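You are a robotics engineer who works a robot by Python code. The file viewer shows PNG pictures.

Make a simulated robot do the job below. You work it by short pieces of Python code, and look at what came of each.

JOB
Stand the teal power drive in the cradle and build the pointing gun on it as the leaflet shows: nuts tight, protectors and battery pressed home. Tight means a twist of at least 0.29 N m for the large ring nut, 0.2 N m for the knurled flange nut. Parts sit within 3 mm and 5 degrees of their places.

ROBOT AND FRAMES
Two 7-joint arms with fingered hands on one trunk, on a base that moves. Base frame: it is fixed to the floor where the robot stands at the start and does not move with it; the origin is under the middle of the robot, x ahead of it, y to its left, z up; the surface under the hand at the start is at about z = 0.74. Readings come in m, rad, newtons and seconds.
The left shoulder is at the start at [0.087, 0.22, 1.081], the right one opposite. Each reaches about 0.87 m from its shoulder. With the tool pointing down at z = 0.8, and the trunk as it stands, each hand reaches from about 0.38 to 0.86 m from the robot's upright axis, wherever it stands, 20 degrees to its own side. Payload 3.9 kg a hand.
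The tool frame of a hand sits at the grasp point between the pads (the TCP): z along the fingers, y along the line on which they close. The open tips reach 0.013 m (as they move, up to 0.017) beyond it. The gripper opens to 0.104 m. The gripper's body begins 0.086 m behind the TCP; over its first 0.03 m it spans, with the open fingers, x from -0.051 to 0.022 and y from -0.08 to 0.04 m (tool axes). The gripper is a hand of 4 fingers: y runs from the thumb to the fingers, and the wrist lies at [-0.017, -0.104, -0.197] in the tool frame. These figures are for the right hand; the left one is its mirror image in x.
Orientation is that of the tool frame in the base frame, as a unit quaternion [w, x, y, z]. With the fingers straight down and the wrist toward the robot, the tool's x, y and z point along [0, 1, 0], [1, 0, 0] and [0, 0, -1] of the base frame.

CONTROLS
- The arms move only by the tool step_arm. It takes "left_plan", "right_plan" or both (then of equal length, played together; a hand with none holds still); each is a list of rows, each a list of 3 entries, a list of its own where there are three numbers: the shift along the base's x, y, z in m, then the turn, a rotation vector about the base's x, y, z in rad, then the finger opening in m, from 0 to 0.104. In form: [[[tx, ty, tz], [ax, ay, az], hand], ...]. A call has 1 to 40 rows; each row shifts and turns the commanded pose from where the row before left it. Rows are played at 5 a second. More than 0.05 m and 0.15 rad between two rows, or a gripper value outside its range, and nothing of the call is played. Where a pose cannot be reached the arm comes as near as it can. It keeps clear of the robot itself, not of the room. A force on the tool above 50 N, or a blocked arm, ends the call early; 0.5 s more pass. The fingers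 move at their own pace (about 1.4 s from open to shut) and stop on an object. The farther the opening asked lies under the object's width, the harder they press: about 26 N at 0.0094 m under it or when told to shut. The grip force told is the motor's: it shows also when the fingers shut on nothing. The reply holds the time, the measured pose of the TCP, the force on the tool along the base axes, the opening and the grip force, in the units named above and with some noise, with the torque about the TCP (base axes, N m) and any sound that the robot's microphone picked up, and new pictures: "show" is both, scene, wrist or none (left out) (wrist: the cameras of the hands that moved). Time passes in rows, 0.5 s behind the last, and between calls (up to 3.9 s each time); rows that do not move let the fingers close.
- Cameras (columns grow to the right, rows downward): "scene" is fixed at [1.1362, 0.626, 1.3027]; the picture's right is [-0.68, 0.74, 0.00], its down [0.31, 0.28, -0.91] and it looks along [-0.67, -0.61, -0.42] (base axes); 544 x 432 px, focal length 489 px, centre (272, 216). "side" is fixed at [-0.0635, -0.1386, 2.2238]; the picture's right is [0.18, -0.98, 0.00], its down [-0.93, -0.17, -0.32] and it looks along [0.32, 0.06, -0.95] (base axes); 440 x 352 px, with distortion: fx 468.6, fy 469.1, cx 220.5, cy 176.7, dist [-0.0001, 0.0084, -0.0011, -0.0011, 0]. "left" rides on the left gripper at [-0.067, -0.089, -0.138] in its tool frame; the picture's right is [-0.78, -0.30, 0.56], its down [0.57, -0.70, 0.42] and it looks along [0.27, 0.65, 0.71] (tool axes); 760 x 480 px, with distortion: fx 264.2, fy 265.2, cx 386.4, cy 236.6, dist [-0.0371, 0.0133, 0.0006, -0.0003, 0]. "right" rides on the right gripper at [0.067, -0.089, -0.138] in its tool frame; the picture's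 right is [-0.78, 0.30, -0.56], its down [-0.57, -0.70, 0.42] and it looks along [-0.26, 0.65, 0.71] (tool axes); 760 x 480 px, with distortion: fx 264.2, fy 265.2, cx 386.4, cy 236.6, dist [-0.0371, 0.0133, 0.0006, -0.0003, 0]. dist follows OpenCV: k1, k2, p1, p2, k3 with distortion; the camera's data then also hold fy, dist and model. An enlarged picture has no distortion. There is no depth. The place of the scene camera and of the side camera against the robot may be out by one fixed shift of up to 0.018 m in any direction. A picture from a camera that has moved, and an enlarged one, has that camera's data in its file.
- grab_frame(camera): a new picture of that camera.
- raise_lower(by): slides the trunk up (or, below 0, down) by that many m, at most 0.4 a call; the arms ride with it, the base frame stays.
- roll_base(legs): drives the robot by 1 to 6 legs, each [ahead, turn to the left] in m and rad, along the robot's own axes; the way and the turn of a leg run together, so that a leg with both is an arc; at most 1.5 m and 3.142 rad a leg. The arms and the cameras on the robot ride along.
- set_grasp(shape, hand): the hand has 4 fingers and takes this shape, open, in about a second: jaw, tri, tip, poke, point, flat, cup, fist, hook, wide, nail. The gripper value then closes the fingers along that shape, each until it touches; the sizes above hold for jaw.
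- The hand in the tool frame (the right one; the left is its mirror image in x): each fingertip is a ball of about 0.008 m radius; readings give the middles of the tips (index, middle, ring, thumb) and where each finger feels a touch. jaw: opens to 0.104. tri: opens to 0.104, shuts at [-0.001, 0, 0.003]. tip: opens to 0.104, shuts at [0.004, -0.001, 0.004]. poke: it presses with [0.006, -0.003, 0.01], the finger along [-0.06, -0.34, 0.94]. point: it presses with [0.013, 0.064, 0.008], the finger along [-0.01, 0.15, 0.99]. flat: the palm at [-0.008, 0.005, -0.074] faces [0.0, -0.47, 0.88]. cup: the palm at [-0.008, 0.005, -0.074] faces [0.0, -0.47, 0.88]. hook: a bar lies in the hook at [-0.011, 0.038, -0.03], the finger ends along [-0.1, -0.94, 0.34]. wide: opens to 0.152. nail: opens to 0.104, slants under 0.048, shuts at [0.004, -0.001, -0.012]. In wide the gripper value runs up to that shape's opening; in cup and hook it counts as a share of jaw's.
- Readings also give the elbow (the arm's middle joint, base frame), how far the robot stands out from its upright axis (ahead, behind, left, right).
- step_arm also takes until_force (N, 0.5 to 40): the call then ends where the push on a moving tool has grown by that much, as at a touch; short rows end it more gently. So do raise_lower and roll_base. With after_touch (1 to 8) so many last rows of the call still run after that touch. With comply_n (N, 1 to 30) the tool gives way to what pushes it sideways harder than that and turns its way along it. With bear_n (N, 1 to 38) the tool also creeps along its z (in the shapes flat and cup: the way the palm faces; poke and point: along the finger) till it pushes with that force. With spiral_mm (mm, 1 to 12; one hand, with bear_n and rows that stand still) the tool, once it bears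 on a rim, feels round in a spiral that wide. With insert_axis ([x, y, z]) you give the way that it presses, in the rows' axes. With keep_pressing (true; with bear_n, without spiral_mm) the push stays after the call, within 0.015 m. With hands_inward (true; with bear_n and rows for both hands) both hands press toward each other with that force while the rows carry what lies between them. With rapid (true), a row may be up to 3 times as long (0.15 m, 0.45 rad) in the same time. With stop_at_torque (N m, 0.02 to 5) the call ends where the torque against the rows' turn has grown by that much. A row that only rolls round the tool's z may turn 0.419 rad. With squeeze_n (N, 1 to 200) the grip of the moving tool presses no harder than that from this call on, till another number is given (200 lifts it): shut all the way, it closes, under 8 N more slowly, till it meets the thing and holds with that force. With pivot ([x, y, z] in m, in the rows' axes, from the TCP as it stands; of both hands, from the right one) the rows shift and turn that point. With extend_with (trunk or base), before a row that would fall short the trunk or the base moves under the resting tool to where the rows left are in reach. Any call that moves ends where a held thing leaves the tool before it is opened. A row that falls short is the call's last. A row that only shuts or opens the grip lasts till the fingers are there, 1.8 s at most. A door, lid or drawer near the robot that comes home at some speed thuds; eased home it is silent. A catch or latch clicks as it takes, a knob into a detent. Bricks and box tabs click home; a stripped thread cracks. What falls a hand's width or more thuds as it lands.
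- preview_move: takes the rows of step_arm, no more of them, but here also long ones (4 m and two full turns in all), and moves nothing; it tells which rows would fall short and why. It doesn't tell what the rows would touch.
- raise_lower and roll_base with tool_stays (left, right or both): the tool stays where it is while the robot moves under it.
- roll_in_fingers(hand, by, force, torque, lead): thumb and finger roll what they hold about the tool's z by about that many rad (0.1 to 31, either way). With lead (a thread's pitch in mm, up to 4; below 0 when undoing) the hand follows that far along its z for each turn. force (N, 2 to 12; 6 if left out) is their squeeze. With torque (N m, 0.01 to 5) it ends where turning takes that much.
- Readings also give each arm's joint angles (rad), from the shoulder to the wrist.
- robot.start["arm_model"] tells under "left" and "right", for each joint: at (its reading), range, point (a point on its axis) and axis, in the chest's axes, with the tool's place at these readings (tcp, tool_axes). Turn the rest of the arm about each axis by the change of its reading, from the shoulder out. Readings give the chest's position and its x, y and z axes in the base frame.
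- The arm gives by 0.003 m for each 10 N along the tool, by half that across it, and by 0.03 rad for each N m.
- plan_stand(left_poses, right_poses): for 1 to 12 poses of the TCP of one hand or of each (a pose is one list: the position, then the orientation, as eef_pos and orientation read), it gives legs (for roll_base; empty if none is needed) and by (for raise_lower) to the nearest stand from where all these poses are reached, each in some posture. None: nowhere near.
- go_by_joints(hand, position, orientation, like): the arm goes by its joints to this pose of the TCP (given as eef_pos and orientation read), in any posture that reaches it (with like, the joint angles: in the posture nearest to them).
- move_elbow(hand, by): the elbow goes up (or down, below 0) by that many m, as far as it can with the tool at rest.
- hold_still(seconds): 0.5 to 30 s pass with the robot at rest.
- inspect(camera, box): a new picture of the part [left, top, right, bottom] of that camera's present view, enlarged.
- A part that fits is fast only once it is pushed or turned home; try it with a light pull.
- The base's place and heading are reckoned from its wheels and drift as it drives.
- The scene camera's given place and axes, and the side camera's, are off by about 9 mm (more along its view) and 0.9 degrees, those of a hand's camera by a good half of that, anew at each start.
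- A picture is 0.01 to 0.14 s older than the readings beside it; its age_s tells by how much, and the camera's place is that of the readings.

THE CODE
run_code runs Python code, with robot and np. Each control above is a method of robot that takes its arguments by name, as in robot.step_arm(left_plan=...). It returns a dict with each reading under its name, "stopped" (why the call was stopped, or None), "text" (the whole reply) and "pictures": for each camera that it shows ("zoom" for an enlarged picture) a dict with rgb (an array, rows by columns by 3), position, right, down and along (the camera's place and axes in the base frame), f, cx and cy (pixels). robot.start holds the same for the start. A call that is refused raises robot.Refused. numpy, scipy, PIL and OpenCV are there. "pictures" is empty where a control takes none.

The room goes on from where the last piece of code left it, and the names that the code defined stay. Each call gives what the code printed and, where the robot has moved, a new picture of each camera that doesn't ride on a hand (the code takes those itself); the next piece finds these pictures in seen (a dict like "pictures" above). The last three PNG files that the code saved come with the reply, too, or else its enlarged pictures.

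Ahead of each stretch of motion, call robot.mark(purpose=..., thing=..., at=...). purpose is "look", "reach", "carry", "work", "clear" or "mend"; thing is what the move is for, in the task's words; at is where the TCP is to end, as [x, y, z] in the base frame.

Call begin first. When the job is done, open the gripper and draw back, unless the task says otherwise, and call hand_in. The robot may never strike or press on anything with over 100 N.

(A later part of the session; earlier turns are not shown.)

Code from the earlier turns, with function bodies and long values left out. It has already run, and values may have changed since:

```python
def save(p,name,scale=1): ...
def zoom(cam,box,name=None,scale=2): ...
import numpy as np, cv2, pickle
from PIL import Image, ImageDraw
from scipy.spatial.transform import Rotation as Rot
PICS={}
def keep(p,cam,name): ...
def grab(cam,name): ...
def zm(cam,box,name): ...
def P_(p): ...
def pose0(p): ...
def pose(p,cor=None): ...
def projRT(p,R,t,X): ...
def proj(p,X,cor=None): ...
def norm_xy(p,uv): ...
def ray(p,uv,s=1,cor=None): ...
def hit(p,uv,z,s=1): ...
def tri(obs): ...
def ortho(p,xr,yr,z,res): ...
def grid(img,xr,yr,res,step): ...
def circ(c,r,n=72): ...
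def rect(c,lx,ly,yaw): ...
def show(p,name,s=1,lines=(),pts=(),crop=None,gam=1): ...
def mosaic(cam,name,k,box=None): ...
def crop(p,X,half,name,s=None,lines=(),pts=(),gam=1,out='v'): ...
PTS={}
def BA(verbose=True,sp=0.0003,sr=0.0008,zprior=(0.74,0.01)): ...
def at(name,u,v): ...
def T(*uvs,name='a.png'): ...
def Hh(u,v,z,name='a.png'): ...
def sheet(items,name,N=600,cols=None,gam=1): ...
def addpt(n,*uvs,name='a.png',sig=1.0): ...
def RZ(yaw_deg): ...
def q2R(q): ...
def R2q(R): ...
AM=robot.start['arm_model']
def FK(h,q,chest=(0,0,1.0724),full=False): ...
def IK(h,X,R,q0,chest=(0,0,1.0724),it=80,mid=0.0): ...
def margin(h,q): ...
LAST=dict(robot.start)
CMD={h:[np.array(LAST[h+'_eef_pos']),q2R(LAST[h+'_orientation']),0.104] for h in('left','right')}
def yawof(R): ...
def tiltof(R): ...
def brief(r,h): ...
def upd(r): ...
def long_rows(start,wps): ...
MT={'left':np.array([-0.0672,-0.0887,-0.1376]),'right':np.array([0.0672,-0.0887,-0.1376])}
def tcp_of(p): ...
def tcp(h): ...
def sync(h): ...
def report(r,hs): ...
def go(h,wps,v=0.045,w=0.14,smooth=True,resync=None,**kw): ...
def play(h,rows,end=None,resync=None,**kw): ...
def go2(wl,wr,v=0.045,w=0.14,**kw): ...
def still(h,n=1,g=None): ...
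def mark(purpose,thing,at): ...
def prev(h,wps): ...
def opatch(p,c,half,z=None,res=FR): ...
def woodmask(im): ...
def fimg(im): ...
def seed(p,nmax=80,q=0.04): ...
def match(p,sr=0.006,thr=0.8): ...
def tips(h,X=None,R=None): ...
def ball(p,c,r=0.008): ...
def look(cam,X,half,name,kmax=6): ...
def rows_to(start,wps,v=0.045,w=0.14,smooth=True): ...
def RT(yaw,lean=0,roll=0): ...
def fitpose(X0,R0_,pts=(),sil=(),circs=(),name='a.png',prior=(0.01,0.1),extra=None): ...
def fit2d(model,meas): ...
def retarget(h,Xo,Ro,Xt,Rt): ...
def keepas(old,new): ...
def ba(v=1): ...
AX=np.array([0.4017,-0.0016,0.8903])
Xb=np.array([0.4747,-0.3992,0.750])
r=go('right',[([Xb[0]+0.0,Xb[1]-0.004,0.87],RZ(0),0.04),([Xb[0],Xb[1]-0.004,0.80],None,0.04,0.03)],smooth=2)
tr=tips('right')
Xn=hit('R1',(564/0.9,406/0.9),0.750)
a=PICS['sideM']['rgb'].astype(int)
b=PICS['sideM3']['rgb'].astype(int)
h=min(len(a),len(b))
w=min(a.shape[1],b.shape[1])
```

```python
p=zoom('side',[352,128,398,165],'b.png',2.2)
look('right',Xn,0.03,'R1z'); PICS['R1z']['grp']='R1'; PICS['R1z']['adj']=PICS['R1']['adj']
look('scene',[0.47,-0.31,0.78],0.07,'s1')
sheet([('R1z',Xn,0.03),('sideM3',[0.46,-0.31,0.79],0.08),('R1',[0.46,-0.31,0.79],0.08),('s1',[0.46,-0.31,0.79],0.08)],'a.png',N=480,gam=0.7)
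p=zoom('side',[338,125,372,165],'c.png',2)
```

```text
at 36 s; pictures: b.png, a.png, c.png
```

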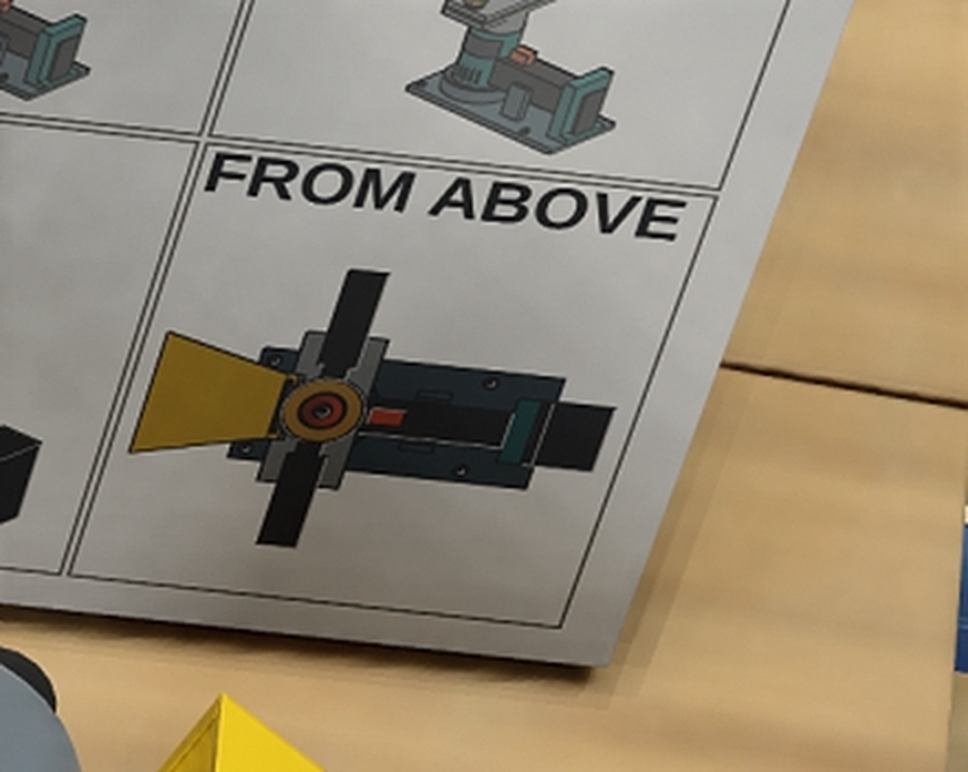

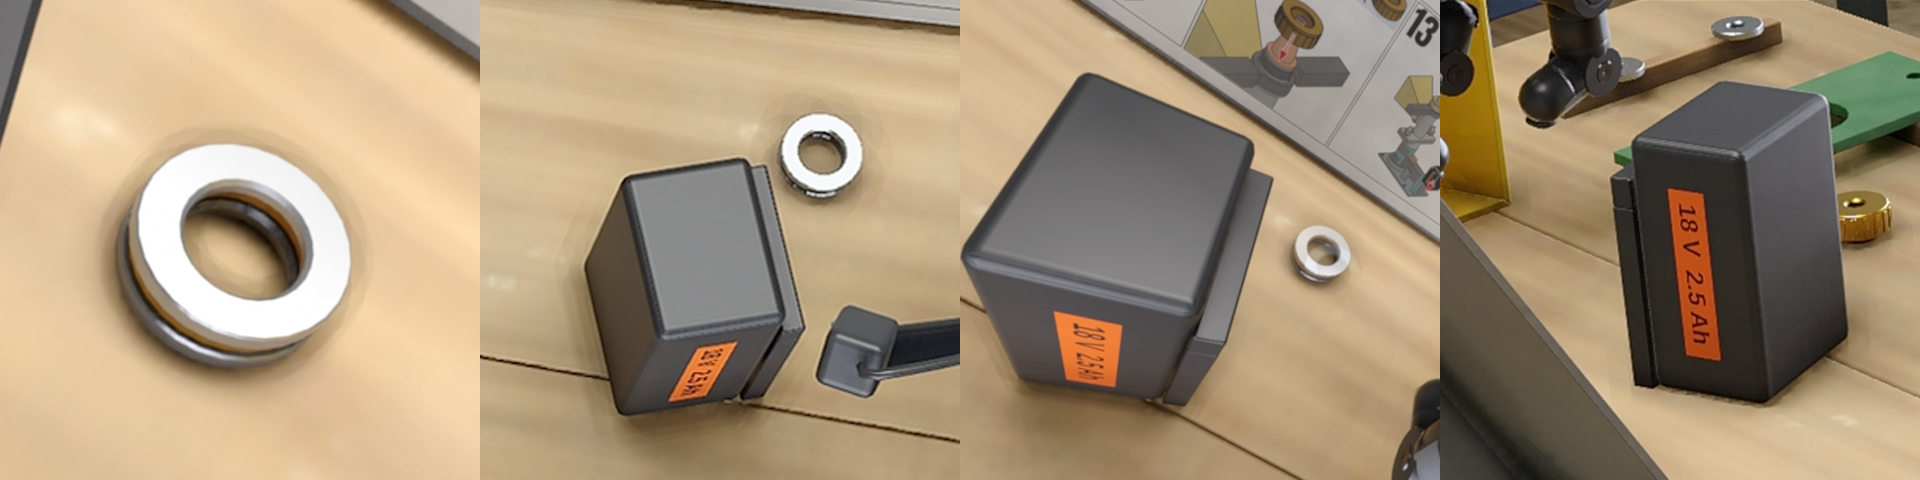

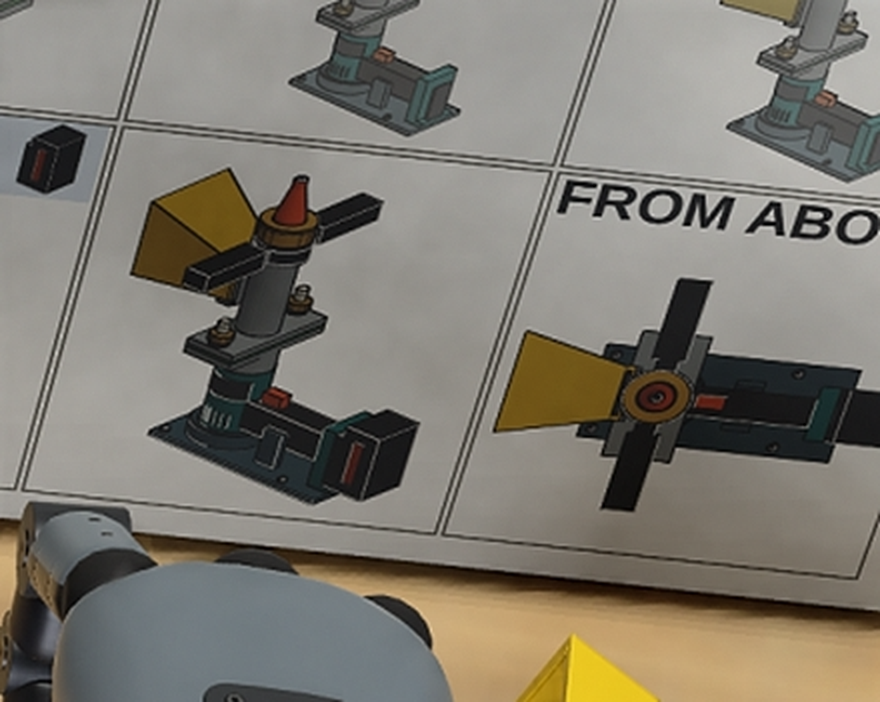

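```python
print(addpt('brg',(240,241),(821,153)))
print(addpt('b1',(626,178),(1087,75),(1743,155),sig=3),addpt('b2',(746,160),(1252,145),(1634,140),sig=3),addpt('b3',(782,326),(1194,307),(1722,82),sig=3),addpt('b4',(661,336),(964,257),(1827,94),sig=3))
print(addpt('b5',(766,166),(1273,176),(1612,179),sig=2),addpt('b6',(804,326),(1225,338),sig=2))
e=ba(1)
for n in 'brg b1 b2 b3 b4 b5 b6'.split(): print(n,PTS[n])
print(hit('R1z',at('a.png',240,241)[1],0.75) if 0 else Hh(240,241,0.7495))
look('scene',tips('right')[3]+[0,0,0.02],0.06,'s1'); look('left',tips('right')[3],0.08,'l1')
show('s1','b.png',1.3,gam=0.6,lines=[ball('s1',c) for c in tips('right')])
```

```text
(array([ 0.5127, -0.3455,  0.7488]), array([0.2, 0.2]))
(array([ 0.46  , -0.272 ,  0.8308]), array([0.7, 0.4, 0.7])) (array([ 0.4737, -0.3099,  0.8303]), array([0.4, 0.5, 0.2])) (array([ 0.422 , -0.3279,  0.8304]), array([2.1, 1.6, 1. ])) (array([ 0.4089, -0.2903,  0.8314]), array([0.3, 0.3, 0.2]))
(array([ 0.4787, -0.3178,  0.8165]), array([0.6, 0.5, 0.4])) (array([ 0.4242, -0.3364,  0.8216]), array([0.1, 0.1]))
scene rot mrad [ 1.3  7.  20.9] mm [13.2 10.6 -9.3] sd [0.3 3.1 1.4 2.5 0.9 2.3]
side rot mrad [-3.8  3.5  1. ] mm [-11.7  -1.   -1.1] sd [0.7 1.3 3.2 2.6 1.4 4.2]
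left rot mrad [-10.2   2.1  -3.5] mm [ 0.4 -1.3 10.9] sd [2.  1.7 2.5 0.6 0.8 1.1]
right rot mrad [-4.3 -5.3 -1.6] mm [ 3.1  4.7 -9.3] sd [2.4 2.4 2.6 1.8 1.5 1.7]
table z 0.7400 +- 0.0008 cost 208.5 n 600
brg [ 0.5126 -0.3453  0.7488]
b1 [ 0.4598 -0.2722  0.8306]
b2 [ 0.4734 -0.3099  0.8302]
b3 [ 0.4231 -0.3273  0.8309]
b4 [ 0.4089 -0.2905  0.8312]
b5 [ 0.4789 -0.3176  0.8166]
b6 [ 0.4243 -0.3364  0.8214]
[ 0.5121 -0.3452  0.7495]
at 36 s; pictures: b.png
```

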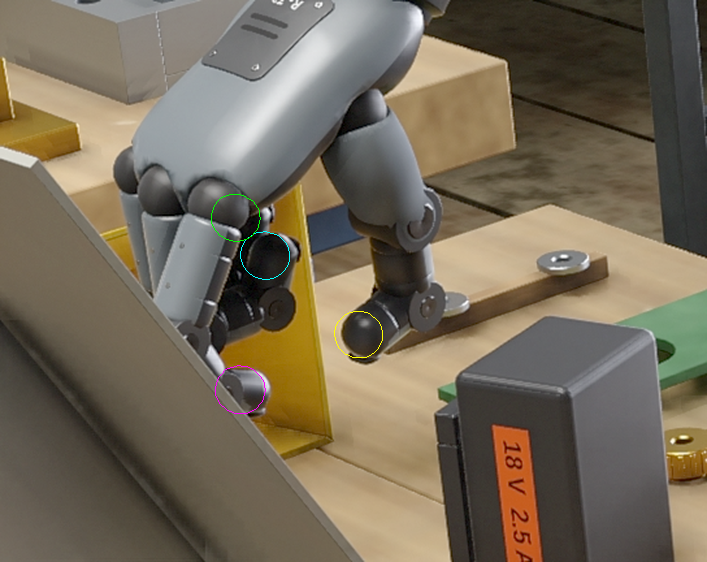

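```python
Xb=np.array([0.5124,-0.3453,0.7488])
MID={'right':np.array([0.0052,-0.001,0]),'left':np.array([-0.0052,-0.001,0])}
def over(h,X,R,z,mid=None):
    p=np.array(X,float)-R.apply(MID[h] if mid is None else mid); p[2]=z; return p
Rb=RZ(25); sync('right')
mark('reach','bearing',over('right',Xb,Rb,0.74))
r=go('right',[(over('right',Xb,Rb,0.785)+[0,-0.005,0],Rb,0.04,0.02),(over('right',Xb,Rb,0.757),None,0.04,0.012)],w=0.11,smooth=1)
print(r['right_fingertips']); tr=tips('right'); print((tr[0]+tr[3])/2)
look('right',Xb,0.05,'R2'); look('side',Xb,0.05,'s2')
sheet([('R2',Xb,0.045,[circ(Xb,0.014)]+[ball('R2',tr[i]) for i in(0,3)]),('s2',Xb,0.08,[circ(Xb,0.014)])],'a.png',N=600,gam=0.7)
```

```text
right t 37.2 pos [0.4862, -0.3902, 0.7959] yaw 6.5 tilt [-0.1  0.1] F [-0.7, 0.2, -0.5] T [0.02, -0.02, -0.02] open 0.0399 grip 0.1 stop None
    right hand out of reach, approached as far as the arm can: row 2 (row 2: joint 7 at its end (1 is at the shoulder); short by 0.007 m and 0.052 rad)
    cam-tcp [ 0.4848 -0.3911  0.7975] yaw 6.50 tilt [ 0.01 -0.09] minus cmd mm [-30.8 -41.6  40.5] q [-0.34  1.71  0.01  1.85 -1.6   0.59 -3.  ]
[[0.0097, 0.027, -0.0123], [-0.0107, -0.0036, -0.046], [-0.0303, -0.0065, -0.0541], [0.0011, -0.0283, -0.0125]]
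[ 0.4835 -0.3858  0.8099]
at 37 s; pictures: scene, side, a.png
```

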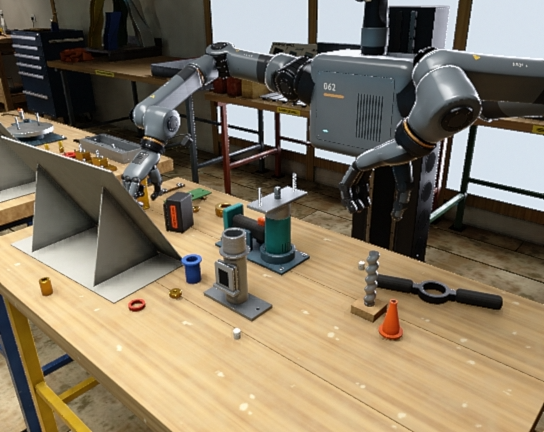

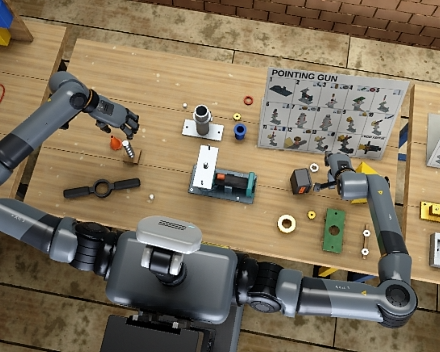

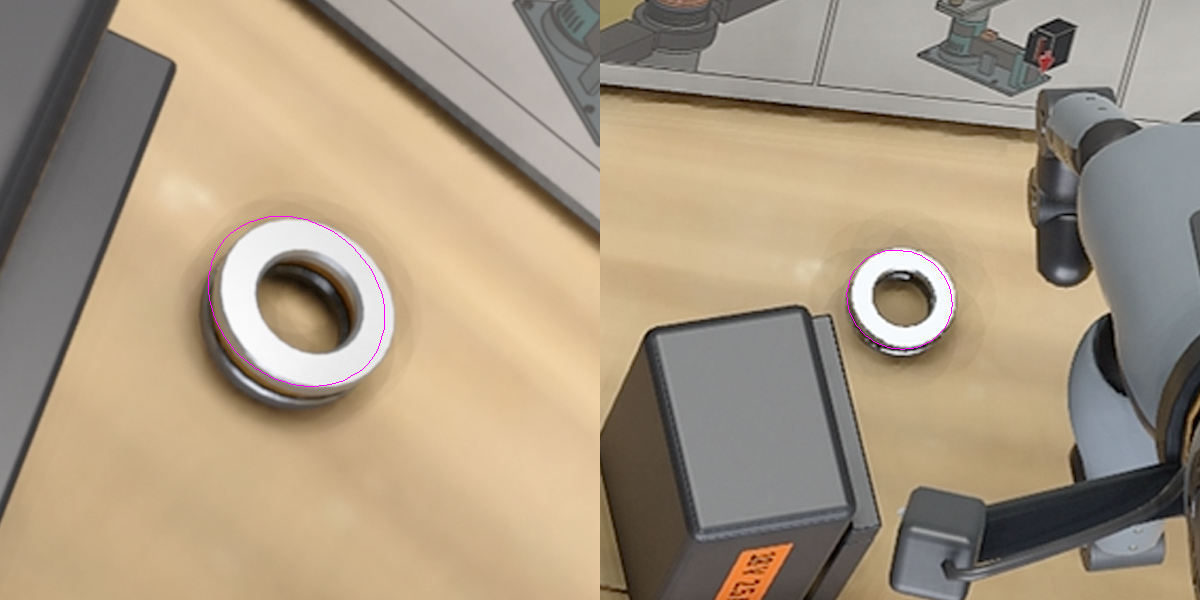

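```python
src9='''
def chest(): return np.array([0,0,LAST['chest position'][2]])
def simpath(h,wps,q=None,every=4,start=None,ch=None):
    q=np.array(LAST[h+'_joint angles'] if q is None else q); st=start or CMD[h]; p,R,g=st; rows,_=rows_to(st,wps,smooth=0); ch=chest() if ch is None else ch
    for i,rw in enumerate(rows):
        p=p+rw[0]; R=Rot.from_rotvec(rw[1])*R; q,e=IK(h,p,R,q,ch,mid=0.05)
        if i%every==0 or i==len(rows)-1 or e>0.002: print(i,p.round(3),round(yawof(R)),q.round(2),round(e,4),'elbow',FK(h,q,ch,True)[2][3].round(2))
    return q
def check(h,wps,**kw):
    t=robot.preview_move(**{h+'_plan':rows_to(CMD[h],wps,9,9,0)[0]})['text']
    ok=t.startswith('every row is in reach')
    if not ok: print('PREVIEW',t)
    return ok
def go(h,wps,v=0.045,w=0.14,smooth=1,resync=None,pre=True,**kw):
    if pre and not check(h,wps): raise RuntimeError('not in reach')
    rows,end=rows_to(CMD[h],wps,v,w,smooth); return play(h,rows,end,resync,**kw)
_play=play
def play(h,rows,end=None,resync=None,**kw):
    r=_play(h,rows,end,resync,**kw)
    if 'out of reach' in r['text']: sync(h)
    return r
def over(h,X,R,z,mid=None):
    p=np.array(X,float)-R.apply(MID[h] if mid is None else mid); p[2]=z; return p
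'''
open('geo.py','a').write(src9); exec(src9)
sync('right')
A=np.array([0.45,-0.40,0.93]); B=np.array([0.485,-0.36,0.915])
qa=simpath('right',[(A,RZ(-3),None)])
qb,e=IK('right',B,RZ(25),[qa[0],qa[1],qa[2],qa[3],qa[4]+np.pi,-qa[5],qa[6]+np.pi],chest(),mid=0.05); print(qb,e)
for s in np.linspace(0,1,11):
    X,Rm,P,_=FK('right',qa+(qb-qa)*s,chest(),True); print(round(s,1),X.round(3),(X+Rm@MT['right']).round(3))
q=simpath('right',[([0.512,-0.35,0.74],None,None),([0.48,-0.3,0.95],None,None),([0.40,0,0.95],RZ(60),None),([0.40,0,0.95],RZ(130),None)],q=qb,start=[B,RZ(25),0.04])
```

```text
0 [ 0.476 -0.393  0.831] 4 [-0.59  1.67  0.36  1.9  -1.63  0.7  -2.96] 0.0 elbow [ 0.05 -0.51  1.11]
3 [ 0.45 -0.4   0.93] -3 [-0.58  1.45  0.74  2.01 -1.71  1.14 -2.86] 0.0 elbow [ 0.02 -0.51  1.07]
[-0.4146  1.5809  0.4737  2.214   1.5759 -0.971   0.1141] 5.932182119139994e-09
0.0 [ 0.45 -0.4   0.93] [ 0.365 -0.328  1.068]
0.1 [ 0.47  -0.307  0.986] [ 0.377 -0.304  1.137]
0.2 [ 0.484 -0.25   1.069] [ 0.391 -0.318  1.204]
0.3 [ 0.501 -0.241  1.156] [ 0.409 -0.363  1.245]
0.4 [ 0.527 -0.275  1.22 ] [ 0.429 -0.42   1.245]
0.5 [ 0.558 -0.334  1.241] [ 0.443 -0.464  1.207]
0.6 [ 0.585 -0.393  1.213] [ 0.445 -0.479  1.147]
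0.7 [ 0.598 -0.431  1.145] [ 0.433 -0.461  1.09 ]
0.8 [ 0.587 -0.437  1.057] [ 0.411 -0.421  1.053]
0.9 [ 0.548 -0.41   0.974] [ 0.389 -0.376  1.044]
1.0 [ 0.485 -0.36   0.915] [ 0.376 -0.337  1.053]
0 [ 0.492 -0.358  0.871] 25 [-0.37  1.61  0.28  2.2   1.5  -0.84  0.14] 0.0 elbow [ 0.07 -0.51  1.09]
4 [ 0.506 -0.34   0.782] 25 [-0.    1.59 -0.34  2.16  1.22 -0.65  0.27] 0.0 elbow [ 0.1  -0.51  1.07]
8 [ 0.48 -0.3   0.95] 25 [-0.29  1.66  0.45  2.32  1.57 -1.    0.32] 0.0 elbow [ 0.08 -0.51  1.11]
12 [ 0.434 -0.129  0.95 ] 45 [-0.35  2.24  0.57  2.49  1.84 -0.54  0.41] 0.0 elbow [ 0.13 -0.44  1.26]
16 [0.4  0.   0.95] 68 [-0.8   2.53  1.16  2.36  2.   -0.49  0.21] 0.0 elbow [ 0.21 -0.39  1.27]
20 [0.4  0.   0.95] 99 [-1.15  2.57  1.5   2.11  2.43 -0.81 -0.68] 0.0033 elbow [ 0.24 -0.39  1.23]
21 [0.4  0.   0.95] 107 [-1.15  2.57  1.5   2.08  2.51 -0.88 -0.86] 0.0132 elbow [ 0.24 -0.39  1.23]
22 [0.4  0.   0.95] 114 [-1.15  2.57  1.51  2.06  2.58 -0.95 -1.02] 0.0238 elbow [ 0.24 -0.39  1.23]
23 [0.4  0.   0.95] 122 [-1.15  2.57  1.51  2.04  2.62 -1.01 -1.16] 0.0348 elbow [ 0.24 -0.39  1.23]
24 [0.4  0.   0.95] 130 [-1.15  2.57  1.52  2.03  2.65 -1.08 -1.29] 0.046 elbow [ 0.24 -0.39  1.23]
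at 37 s; pictures: none, as the robot has not moved
```

```python
mark('mend','bearing',B)
r=go('right',[([0.47,-0.39,0.90],RZ(0),None)],smooth=1)
try:
    r=robot.go_by_joints(hand='right',position=B.tolist(),orientation=R2q(RZ(25)),like=qb.tolist())
    CMD['right'][0]=B.copy(); CMD['right'][1]=RZ(25); report(r,['right'])
except robot.Refused as ex: print('refused',ex)
```

```text
right t 38.5 pos [0.4705, -0.387, 0.8974] yaw 0.3 tilt [ 0.2 -0.2] F [-0.2, -0.1, -0.4] T [-0.01, 0.01, -0.01] open 0.0399 grip 0.0 stop None
    cam-tcp [ 0.4697 -0.3877  0.8981] yaw 0.32 tilt [ 0.05 -0.17] minus cmd mm [-0.3  2.3 -1.9] q [-0.62  1.59  0.62  1.96 -1.66  0.94 -2.87]
right t 42.8 pos [0.4854, -0.3596, 0.9138] yaw 25.1 tilt [-0.1  0.1] F [0.2, 0.9, -0.6] T [-0.01, -0.01, 0.01] open 0.0399 grip 0.0 stop None
    cam-tcp [ 0.4842 -0.3603  0.9153] yaw 25.06 tilt [-0.06 -0.01] minus cmd mm [-0.8 -0.3  0.3] q [-0.36  1.54  0.44  2.22  1.56 -1.    0.11]
at 43 s; pictures: scene, side
```

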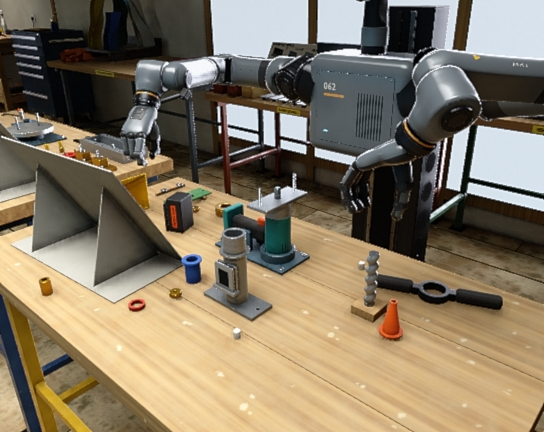

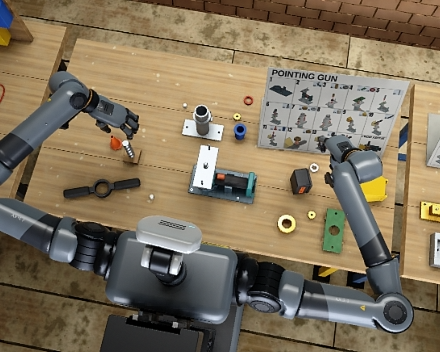

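```python
mosaic('right','R3',2); seed('R3')
for p in ['R3','sideM3']: match(p,thr=0.72)
e=ba(1)
mark('reach','bearing',over('right',Xb,Rb,0.74))
r=go('right',[(over('right',Xb,Rb,0.83)+[0,-0.005,0],Rb,0.04),(over('right',Xb,Rb,0.755),None,0.04,0.025)],smooth=2)
print(r['right_fingertips']); tr=tips('right'); print((tr[0]+tr[3])/2)
look('right',Xb,0.05,'R4'); look('side',Xb,0.05,'s2')
sheet([('R4',Xb,0.045,[circ(Xb,0.014)]+[ball('R4',tr[i]) for i in(0,3)]),('s2',Xb,0.08,[circ(Xb,0.014)])],'a.png',N=600,gam=0.7)
```

```text
R3 matched 19 median off mm [-0.91 -0.83  0.  ] sd [0.3  0.44 0.  ]
sideM3 matched 60 median off mm [-0.02  0.01  0.  ] sd [0.12 0.34 0.  ]
scene rot mrad [ 1.3  5.4 20.2] mm [ 14.2  10.3 -11. ] sd [0.3 2.1 1.  1.8 0.9 1.9]
side rot mrad [-3.8  3.  -0.6] mm [-10.1  -1.2  -3.9] sd [0.7 1.  2.2 1.9 1.3 3.4]
left rot mrad [-11.2   1.4  -4.7] mm [ 0.3 -1.8 10.4] sd [1.5 1.3 1.8 0.6 0.7 1. ]
right rot mrad [-4.1 -6.9 -2.9] mm [ 4.8  4.4 -8.5] sd [1.7 1.7 2.  1.3 1.1 1.3]
table z 0.7400 +- 0.0008 cost 378.4 n 646
right t 44.9 pos [0.5153, -0.3516, 0.7546] yaw 25.2 tilt [-0.1 -0.1] F [-0.4, -0.2, -0.7] T [-0.02, 0.0, -0.03] open 0.0399 grip 0.0 stop None
    cam-tcp [ 0.5146 -0.3504  0.7553] yaw 25.14 tilt [-0.06 -0.05] minus cmd mm [-0.9 -0.8  0.3] q [ 0.01  1.45 -0.35  2.07  1.18 -0.7   0.18]
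[[0.0097, 0.027, -0.0123], [-0.0107, -0.0036, -0.046], [-0.0303, -0.0065, -0.0541], [0.0011, -0.0283, -0.0125]]
[ 0.5117 -0.3457  0.7677]
at 45 s; pictures: scene, side, a.png
```

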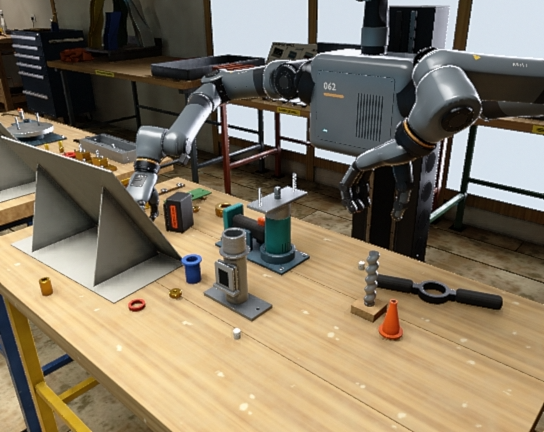

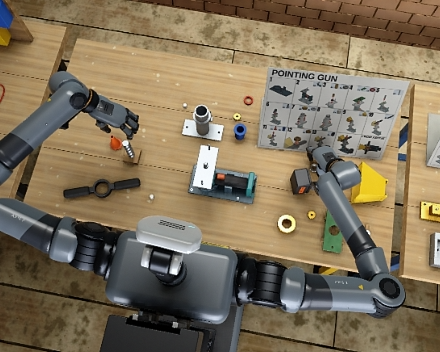

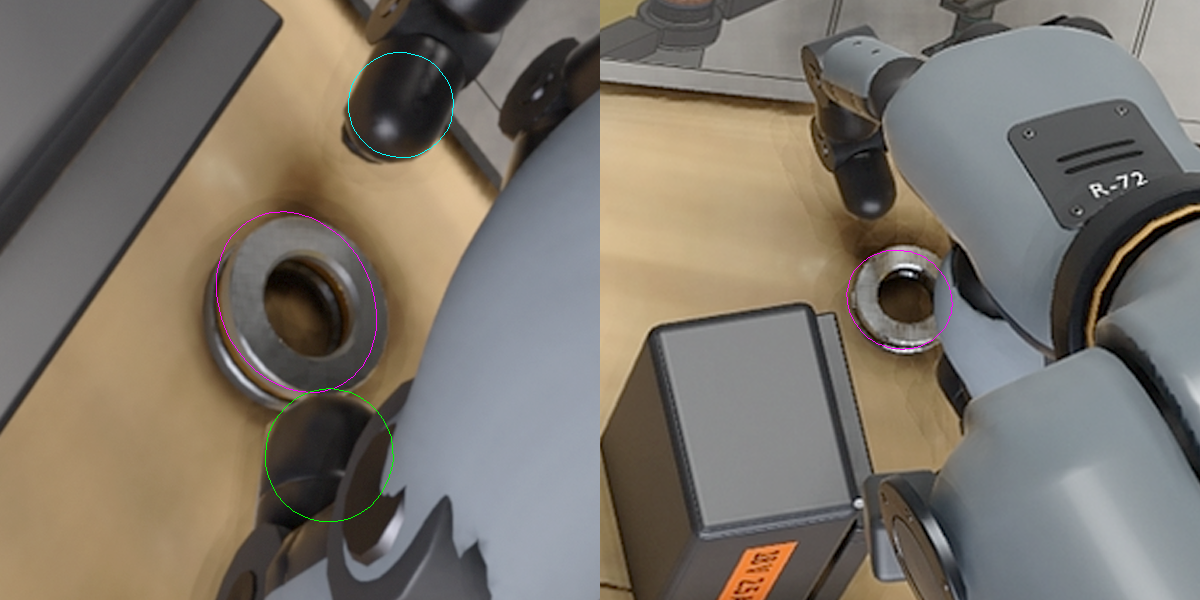

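```python
a=Hh(309,305,0.7488); b=Hh(905,297,0.7488); print(a,b)
X,R=tcp_of('R4'); d=(a-(X+R.apply(MID['right']))); d[2]=0; print('offset',d*1e3)
p=CMD['right'][0]+d*0.9
r=go('right',[([p[0],p[1],0.744],None,0.038,0.006),([p[0],p[1],0.732],None,None,0.003)],smooth=0,until_force=3,pre=False)
print(tips('right'))
```

```text
[ 0.5132 -0.3467  0.7488] [ 0.5135 -0.3465  0.7488]
offset [ 1.7573 -0.6495  0.    ]
right t 46.8 pos [0.517, -0.3502, 0.7361] yaw 25.2 tilt [0. 0.] F [0.1, 0.4, 1.5] T [0.02, -0.03, -0.04] open 0.0378 grip 0.0 stop stopped in row 6 (right hand): the force on the tool changed by as much as was asked; the commanded pose now lies on the row's line, as far along as the tool got
    right_touch: [[0.0139, 0.0206, -0.0042], -, -, -] | stopped in row 6 (right hand): the force on the tool changed by as much as was asked; the commanded pose now lies on the row's line, as far along as the tool got
    cam-tcp [ 0.517  -0.3506  0.7357] yaw 25.19 tilt [-0.04  0.06] minus cmd mm [-0.1 -0.4  3.7] q [ 0.02  1.4  -0.39  2.04  1.14 -0.69  0.17]
[[ 0.5365 -0.3313  0.7475]
 [ 0.5183 -0.3619  0.7817]
 [ 0.524  -0.3809  0.7898]
 [ 0.4919 -0.3614  0.7486]]
at 47 s; pictures: scene, side
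```

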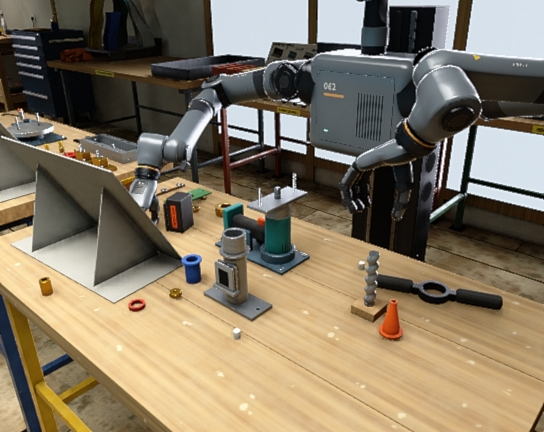

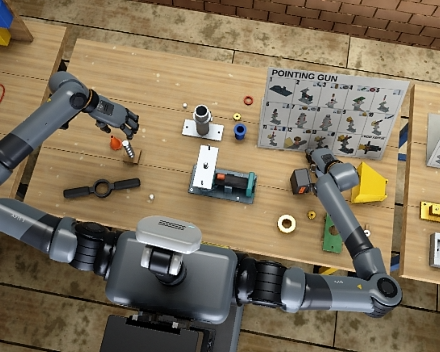

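```python
r=play('right',still('right',2,0.0),squeeze_n=5,bear_n=3); print(r['right_fingertips'])
mark('carry','bearing',[AX[0],AX[1],0.89])
r=go('right',[(CMD['right'][0]+[0,0,0.024],None,None,0.008)],smooth=0,pre=False); print(r['right_fingertips'])
X,R=tcp('right'); Xh=X+R.apply([0.005,-0.001,-0.013])
look('right',Xh,0.03,'R5'); look('side',Xh,0.05,'s2')
sheet([('R5',Xh,0.03,[circ(Xh,0.014)]),('s2',Xh,0.04,[circ(Xh,0.014)])],'a.png',N=600,gam=0.7)
```

```text
right t 48.5 pos [0.5165, -0.3504, 0.7352] yaw 25.2 tilt [0. 0.] F [-0.3, -1.2, 3.7] T [0.04, 0.03, 0.0] open 0.0233 grip 5.2 stop None
    left_mean force: [-0.04, 0.21, -0.2] | right_mean force: [-0.22, -0.46, 2.81] | right_touch: [[0.0074, 0.0134, -0.0096], -, -, [0.0037, -0.0159, -0.0097]]
    cam-tcp [ 0.5163 -0.3498  0.736 ] yaw 25.19 tilt [-0.05 -0.1 ] minus cmd mm [-0.6  0.8  0.3] q [ 0.03  1.4  -0.39  2.04  1.14 -0.69  0.17]
[[0.0099, 0.0166, -0.0124], [-0.0115, -0.0024, -0.0528], [-0.0291, -0.0068, -0.0608], [0.0007, -0.0212, -0.0128]]
right t 49.6 pos [0.5183, -0.3505, 0.7575] yaw 25.2 tilt [ 0.1 -0.1] F [0.2, 0.6, 0.8] T [0.01, 0.02, 0.02] open 0.0228 grip 4.8 stop None
    right_touch: [[0.007, 0.0124, -0.0107], -, -, [0.0007, -0.0141, -0.0132]]
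    cam-tcp [ 0.5175 -0.3489  0.7573] yaw 25.27 tilt [-0.12 -0.05] minus cmd mm [ 1.2  0.9 -2.7] q [ 0.02  1.44 -0.35  2.07  1.18 -0.71  0.18]
[[0.0088, 0.0182, -0.0121], [-0.011, -0.0037, -0.0563], [-0.0303, -0.0062, -0.063], [0.0005, -0.0197, -0.0134]]
at 50 s; pictures: scene, side, a.png
```

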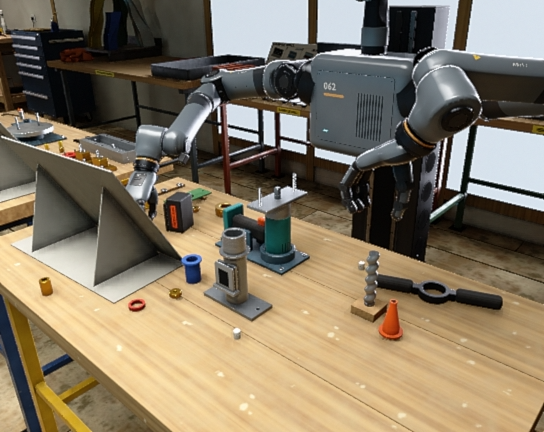

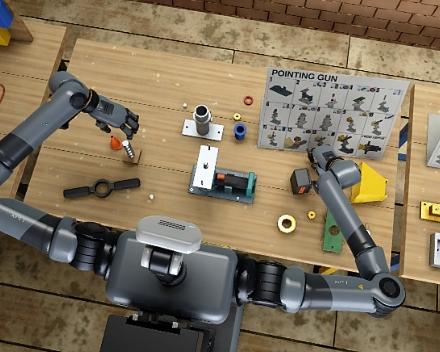

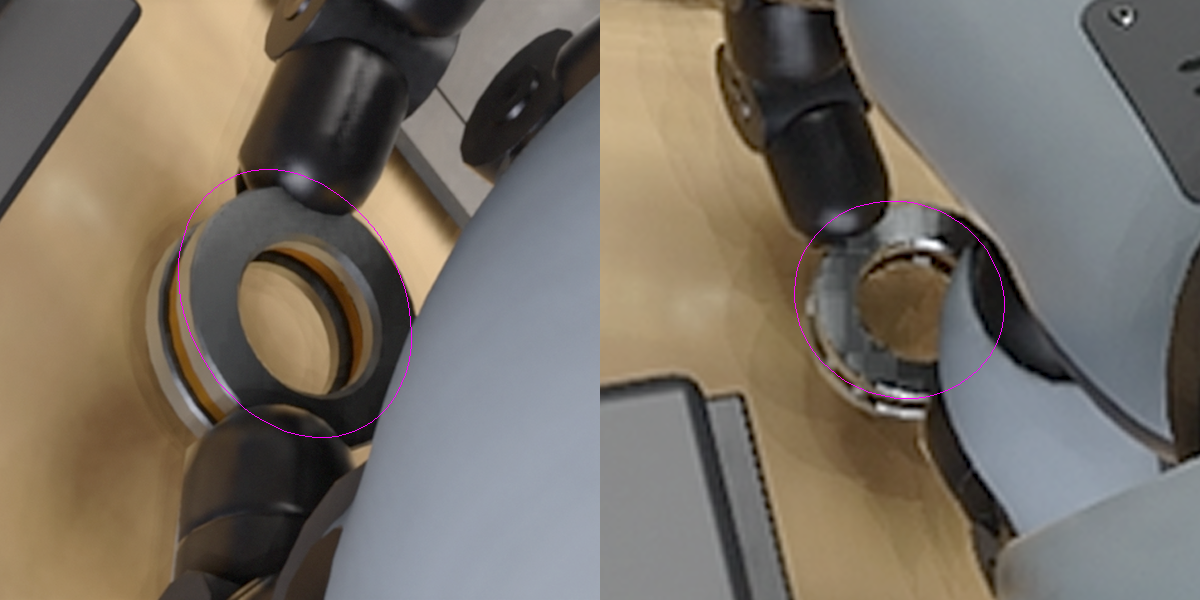

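```python
p0=CMD['right'][0]; Ra=RZ(-42); MB=np.array([0.0042,-0.001,0])
wps=[([0.503,-0.358,0.87],None,None,0.035),([0.46,-0.22,0.96],RZ(0),None),([0.415,-0.06,0.975],Ra,None),(over('right',AX,Ra,0.955,MB),None,None,0.03),(over('right',AX,Ra,0.93,MB),None,None,0.02)]
print(check('right',wps+[(over('right',AX,Ra,0.885,MB),None,None)])); q=simpath('right',wps)
```

```text
PREVIEW right hand would fall short: row 6, 7, 8, 9, 10, 11, 12 (row 6: joint 1, 4 at its end (1 is at the shoulder); short by 0.145 m and 0.646 rad; another posture of the arm reaches the last pose; with extend_with the robot looks for a place from which the rows are in reach)
right fingertips at the last pose, as now bent (base frame): [[0.42, -0.011, 0.895], [0.391, -0.012, 0.939], [0.376, -0.024, 0.946], [0.386, 0.008, 0.896]]
False
0 [ 0.513 -0.352  0.788] 25 [-0.02  1.53 -0.27  2.11  1.27 -0.71  0.18] 0.0 elbow [ 0.1  -0.51  1.06]
4 [ 0.492 -0.324  0.892] 19 [-0.36  1.71  0.28  2.3   1.37 -0.83  0.45] 0.0 elbow [ 0.08 -0.51  1.12]
8 [ 0.452 -0.193  0.962] -7 [-1.15  2.09  1.32  2.51  1.21 -1.18  1.47] 0.0034 elbow [ 0.14 -0.47  1.2 ]
9 [ 0.445 -0.167  0.965] -14 [-1.15  2.21  1.37  2.51  1.24 -1.31  1.68] 0.0045 elbow [ 0.17 -0.46  1.21]
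12 [ 0.422 -0.087  0.972] -35 [-1.15  2.57  1.57  2.44  1.47 -1.65  2.24] 0.0662 elbow [ 0.24 -0.39  1.23]
13 [ 0.415 -0.06   0.975] -42 [-1.15  2.57  1.63  2.38  1.56 -1.71  2.43] 0.0684 elbow [ 0.24 -0.39  1.23]
14 [ 0.41  -0.042  0.968] -42 [-1.15  2.57  1.64  2.38  1.57 -1.7   2.48] 0.0935 elbow [ 0.24 -0.39  1.23]
15 [ 0.405 -0.024  0.962] -42 [-0.75  2.57  1.31  2.39  1.73 -1.48  2.52] 0.1141 elbow [ 0.2  -0.37  1.28]
16 [ 0.4   -0.005  0.955] -42 [-1.15  2.57  1.66  2.38  1.58 -1.68  2.6 ] 0.1453 elbow [ 0.24 -0.39  1.23]
17 [ 0.4   -0.005  0.942] -42 [-1.15  2.57  1.62  2.41  1.55 -1.65  2.59] 0.1331 elbow [ 0.24 -0.39  1.23]
18 [ 0.4   -0.005  0.93 ] -42 [-1.15  2.57  1.54  2.51  1.48 -1.54  2.42] 0.0849 elbow [ 0.24 -0.39  1.23]
at 50 s; pictures: scene, side
```

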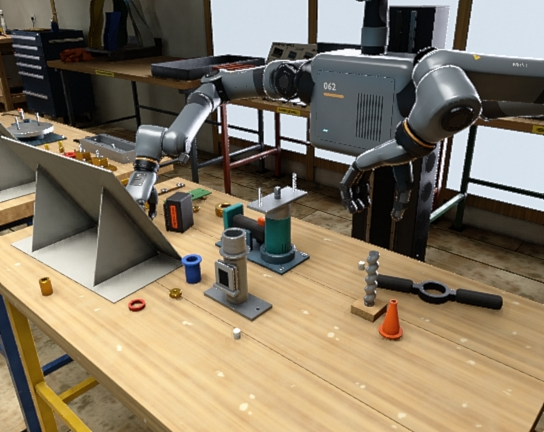

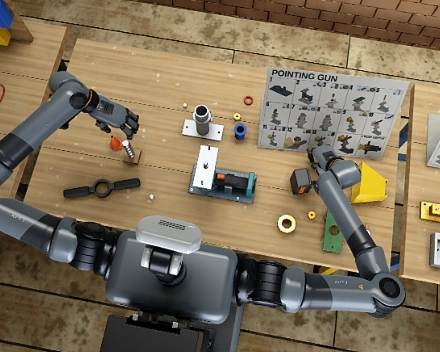

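```python
def postures(h,X,R,ch=None,n=40,seed_=0):
    ch=chest() if ch is None else ch; rg=np.array(AM[h]['range']); rs=np.random.RandomState(seed_); S=[]
    for i in range(n):
        q0=np.array([rs.uniform(-1,2.5),rs.uniform(0.3,2.3),rs.uniform(-2,1.5),2.0,1.5,-1,rs.uniform(-1,1)])
        q,e=IK(h,X,R,q0,ch)
        if e<1e-3 and q[5]<0: S.append(q)
    return sorted(S,key=lambda q:q[0])
for yaw in (-42,60,120):
    S=postures('right',[0.4,0,0.93],RZ(yaw),n=14); print('yaw',yaw)
    for q in S[::2]: print('  ',q.round(2),FK('right',q,chest(),True)[2][3].round(2))
Ra=RZ(120)
wps=[([0.503,-0.358,0.87],None,None,0.035),([0.50,-0.30,0.93],RZ(80),None),([0.46,-0.15,0.97],RZ(115),None),([0.415,-0.03,0.975],Ra,None),(over('right',AX,Ra,0.955,MB),None,None,0.03),(over('right',AX,Ra,0.93,MB),None,None,0.02)]
print(check('right',wps+[(over('right',AX,Ra,0.885,MB),None,None)])); q=simpath('right',wps)
```

```text
yaw -42
   [ 1.67  0.71 -1.34  2.36  1.43 -2.    2.67] [ 0.37 -0.29  1.16]
   [ 1.69  0.71 -1.36  2.36  1.44 -1.99  2.68] [ 0.36 -0.29  1.16]
   [ 2.84  0.44 -2.11  2.32  2.08 -0.97  2.52] [ 0.18 -0.15  1.38]
yaw 60
   [-1.15  2.48  1.36  2.42  1.49 -0.61  0.62] [ 0.23 -0.41  1.22]
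   [-0.94  2.51  1.18  2.43  1.56 -0.51  0.62] [ 0.22 -0.4   1.25]
   [-0.75  2.57  1.02  2.43  1.65 -0.4   0.62] [ 0.21 -0.38  1.28]
   [-0.75  2.57  1.02  2.43  1.65 -0.4   0.62] [ 0.21 -0.38  1.28]
   [ 0.62  0.59 -0.56  2.49  0.97 -1.69  0.37] [ 0.27 -0.35  0.9 ]
   [ 0.78  0.86 -0.67  2.51  1.11 -1.44  0.49] [ 0.28 -0.4   0.97]
   [ 0.78  0.87 -0.67  2.51  1.12 -1.44  0.49] [ 0.28 -0.4   0.97]
yaw 120
   [ 0.94  0.76 -0.61  2.14  1.83 -1.57 -0.63] [ 0.32 -0.37  0.99]
   [ 1.04  0.87 -0.73  2.14  1.93 -1.44 -0.67] [ 0.32 -0.39  1.03]
   [ 1.09  0.91 -0.78  2.14  1.96 -1.39 -0.69] [ 0.32 -0.39  1.04]
   [ 1.15  0.96 -0.84  2.14  2.01 -1.34 -0.71] [ 0.32 -0.4   1.06]
   [ 1.59  1.11 -1.29  2.13  2.29 -1.07 -0.89] [ 0.31 -0.39  1.17]
   [ 2.17  1.02 -1.9   2.05  2.79 -0.86 -1.27] [ 0.29 -0.34  1.28]
True
0 [ 0.513 -0.352  0.788] 25 [-0.02  1.53 -0.27  2.11  1.27 -0.71  0.18] 0.0 elbow [ 0.1  -0.51  1.06]
4 [ 0.503 -0.35   0.879] 33 [-0.19  1.68  0.14  2.14  1.68 -0.82 -0.07] 0.0 elbow [ 0.09 -0.51  1.11]
8 [ 0.501 -0.317  0.913] 64 [ 0.26  1.47 -0.05  1.99  1.94 -1.26 -0.63] 0.0 elbow [ 0.13 -0.51  1.06]
12 [ 0.484 -0.24   0.946] 94 [ 0.63  1.31 -0.27  1.96  2.06 -1.54 -0.87] 0.0 elbow [ 0.2  -0.49  1.05]
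16 [ 0.445 -0.11   0.972] 117 [ 1.    1.12 -0.56  2.03  2.14 -1.58 -0.86] 0.0 elbow [ 0.28 -0.44  1.06]
20 [0.405 0.001 0.955] 120 [ 1.16  0.92 -0.77  2.11  2.02 -1.41 -0.68] 0.0 elbow [ 0.32 -0.39  1.06]
22 [0.405 0.001 0.93 ] 120 [ 1.12  0.92 -0.81  2.12  1.98 -1.37 -0.7 ] 0.0 elbow [ 0.32 -0.39  1.05]
at 50 s; pictures: scene, side
```

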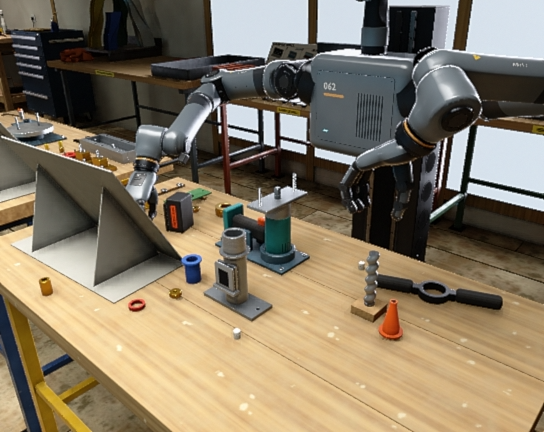

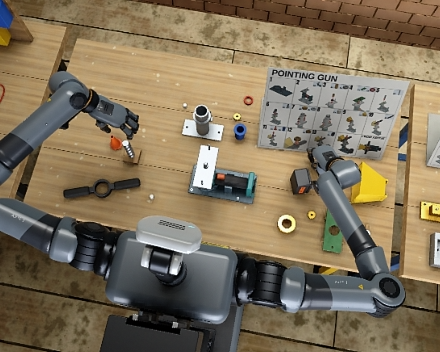

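```python
mark('carry','bearing',over('right',AX,Ra,0.886,MB))
r=go('right',wps,smooth=2,pre=False)
X,R=tcp('right'); Xh=X+R.apply([0.004,-0.001,-0.013])
def views(X,half,cams=('right','scene','left','side'),lines=(),N=480,gam=0.7,name='a.png',tag='v',cols=None):
    it=[]
    for c in cams:
        look(c,X,half*1.05,tag+c); it.append((tag+c,X,half,lines))
    sheet(it,name,N=N,gam=gam,cols=cols)
def shaft(): return [rect(AX+[0,0,0.0262],0.0064,0.0064,0.004),circ(AX,0.0072)]
views(Xh-[0,0,0.015],0.04,lines=shaft()+[circ(Xh,0.014)],N=600,cols=2)
```

```text
right t 55.0 pos [0.4068, 0.0013, 0.9273] yaw 120.0 tilt [-0.3  0.1] F [0.0, 0.4, 0.3] T [0.02, -0.01, 0.03] open 0.0217 grip 4.5 stop None
    right_touch: [[0.0065, 0.0118, -0.0106], -, -, [0.0016, -0.0155, -0.0123]]
    cam-tcp [ 0.4072 -0.      0.9275] yaw 119.90 tilt [-0.27 -0.  ] minus cmd mm [ 2.4 -1.4 -2.5] q [ 1.    0.81 -0.67  2.12  1.88 -1.51 -0.66]
at 55 s; pictures: scene, side, a.png
```

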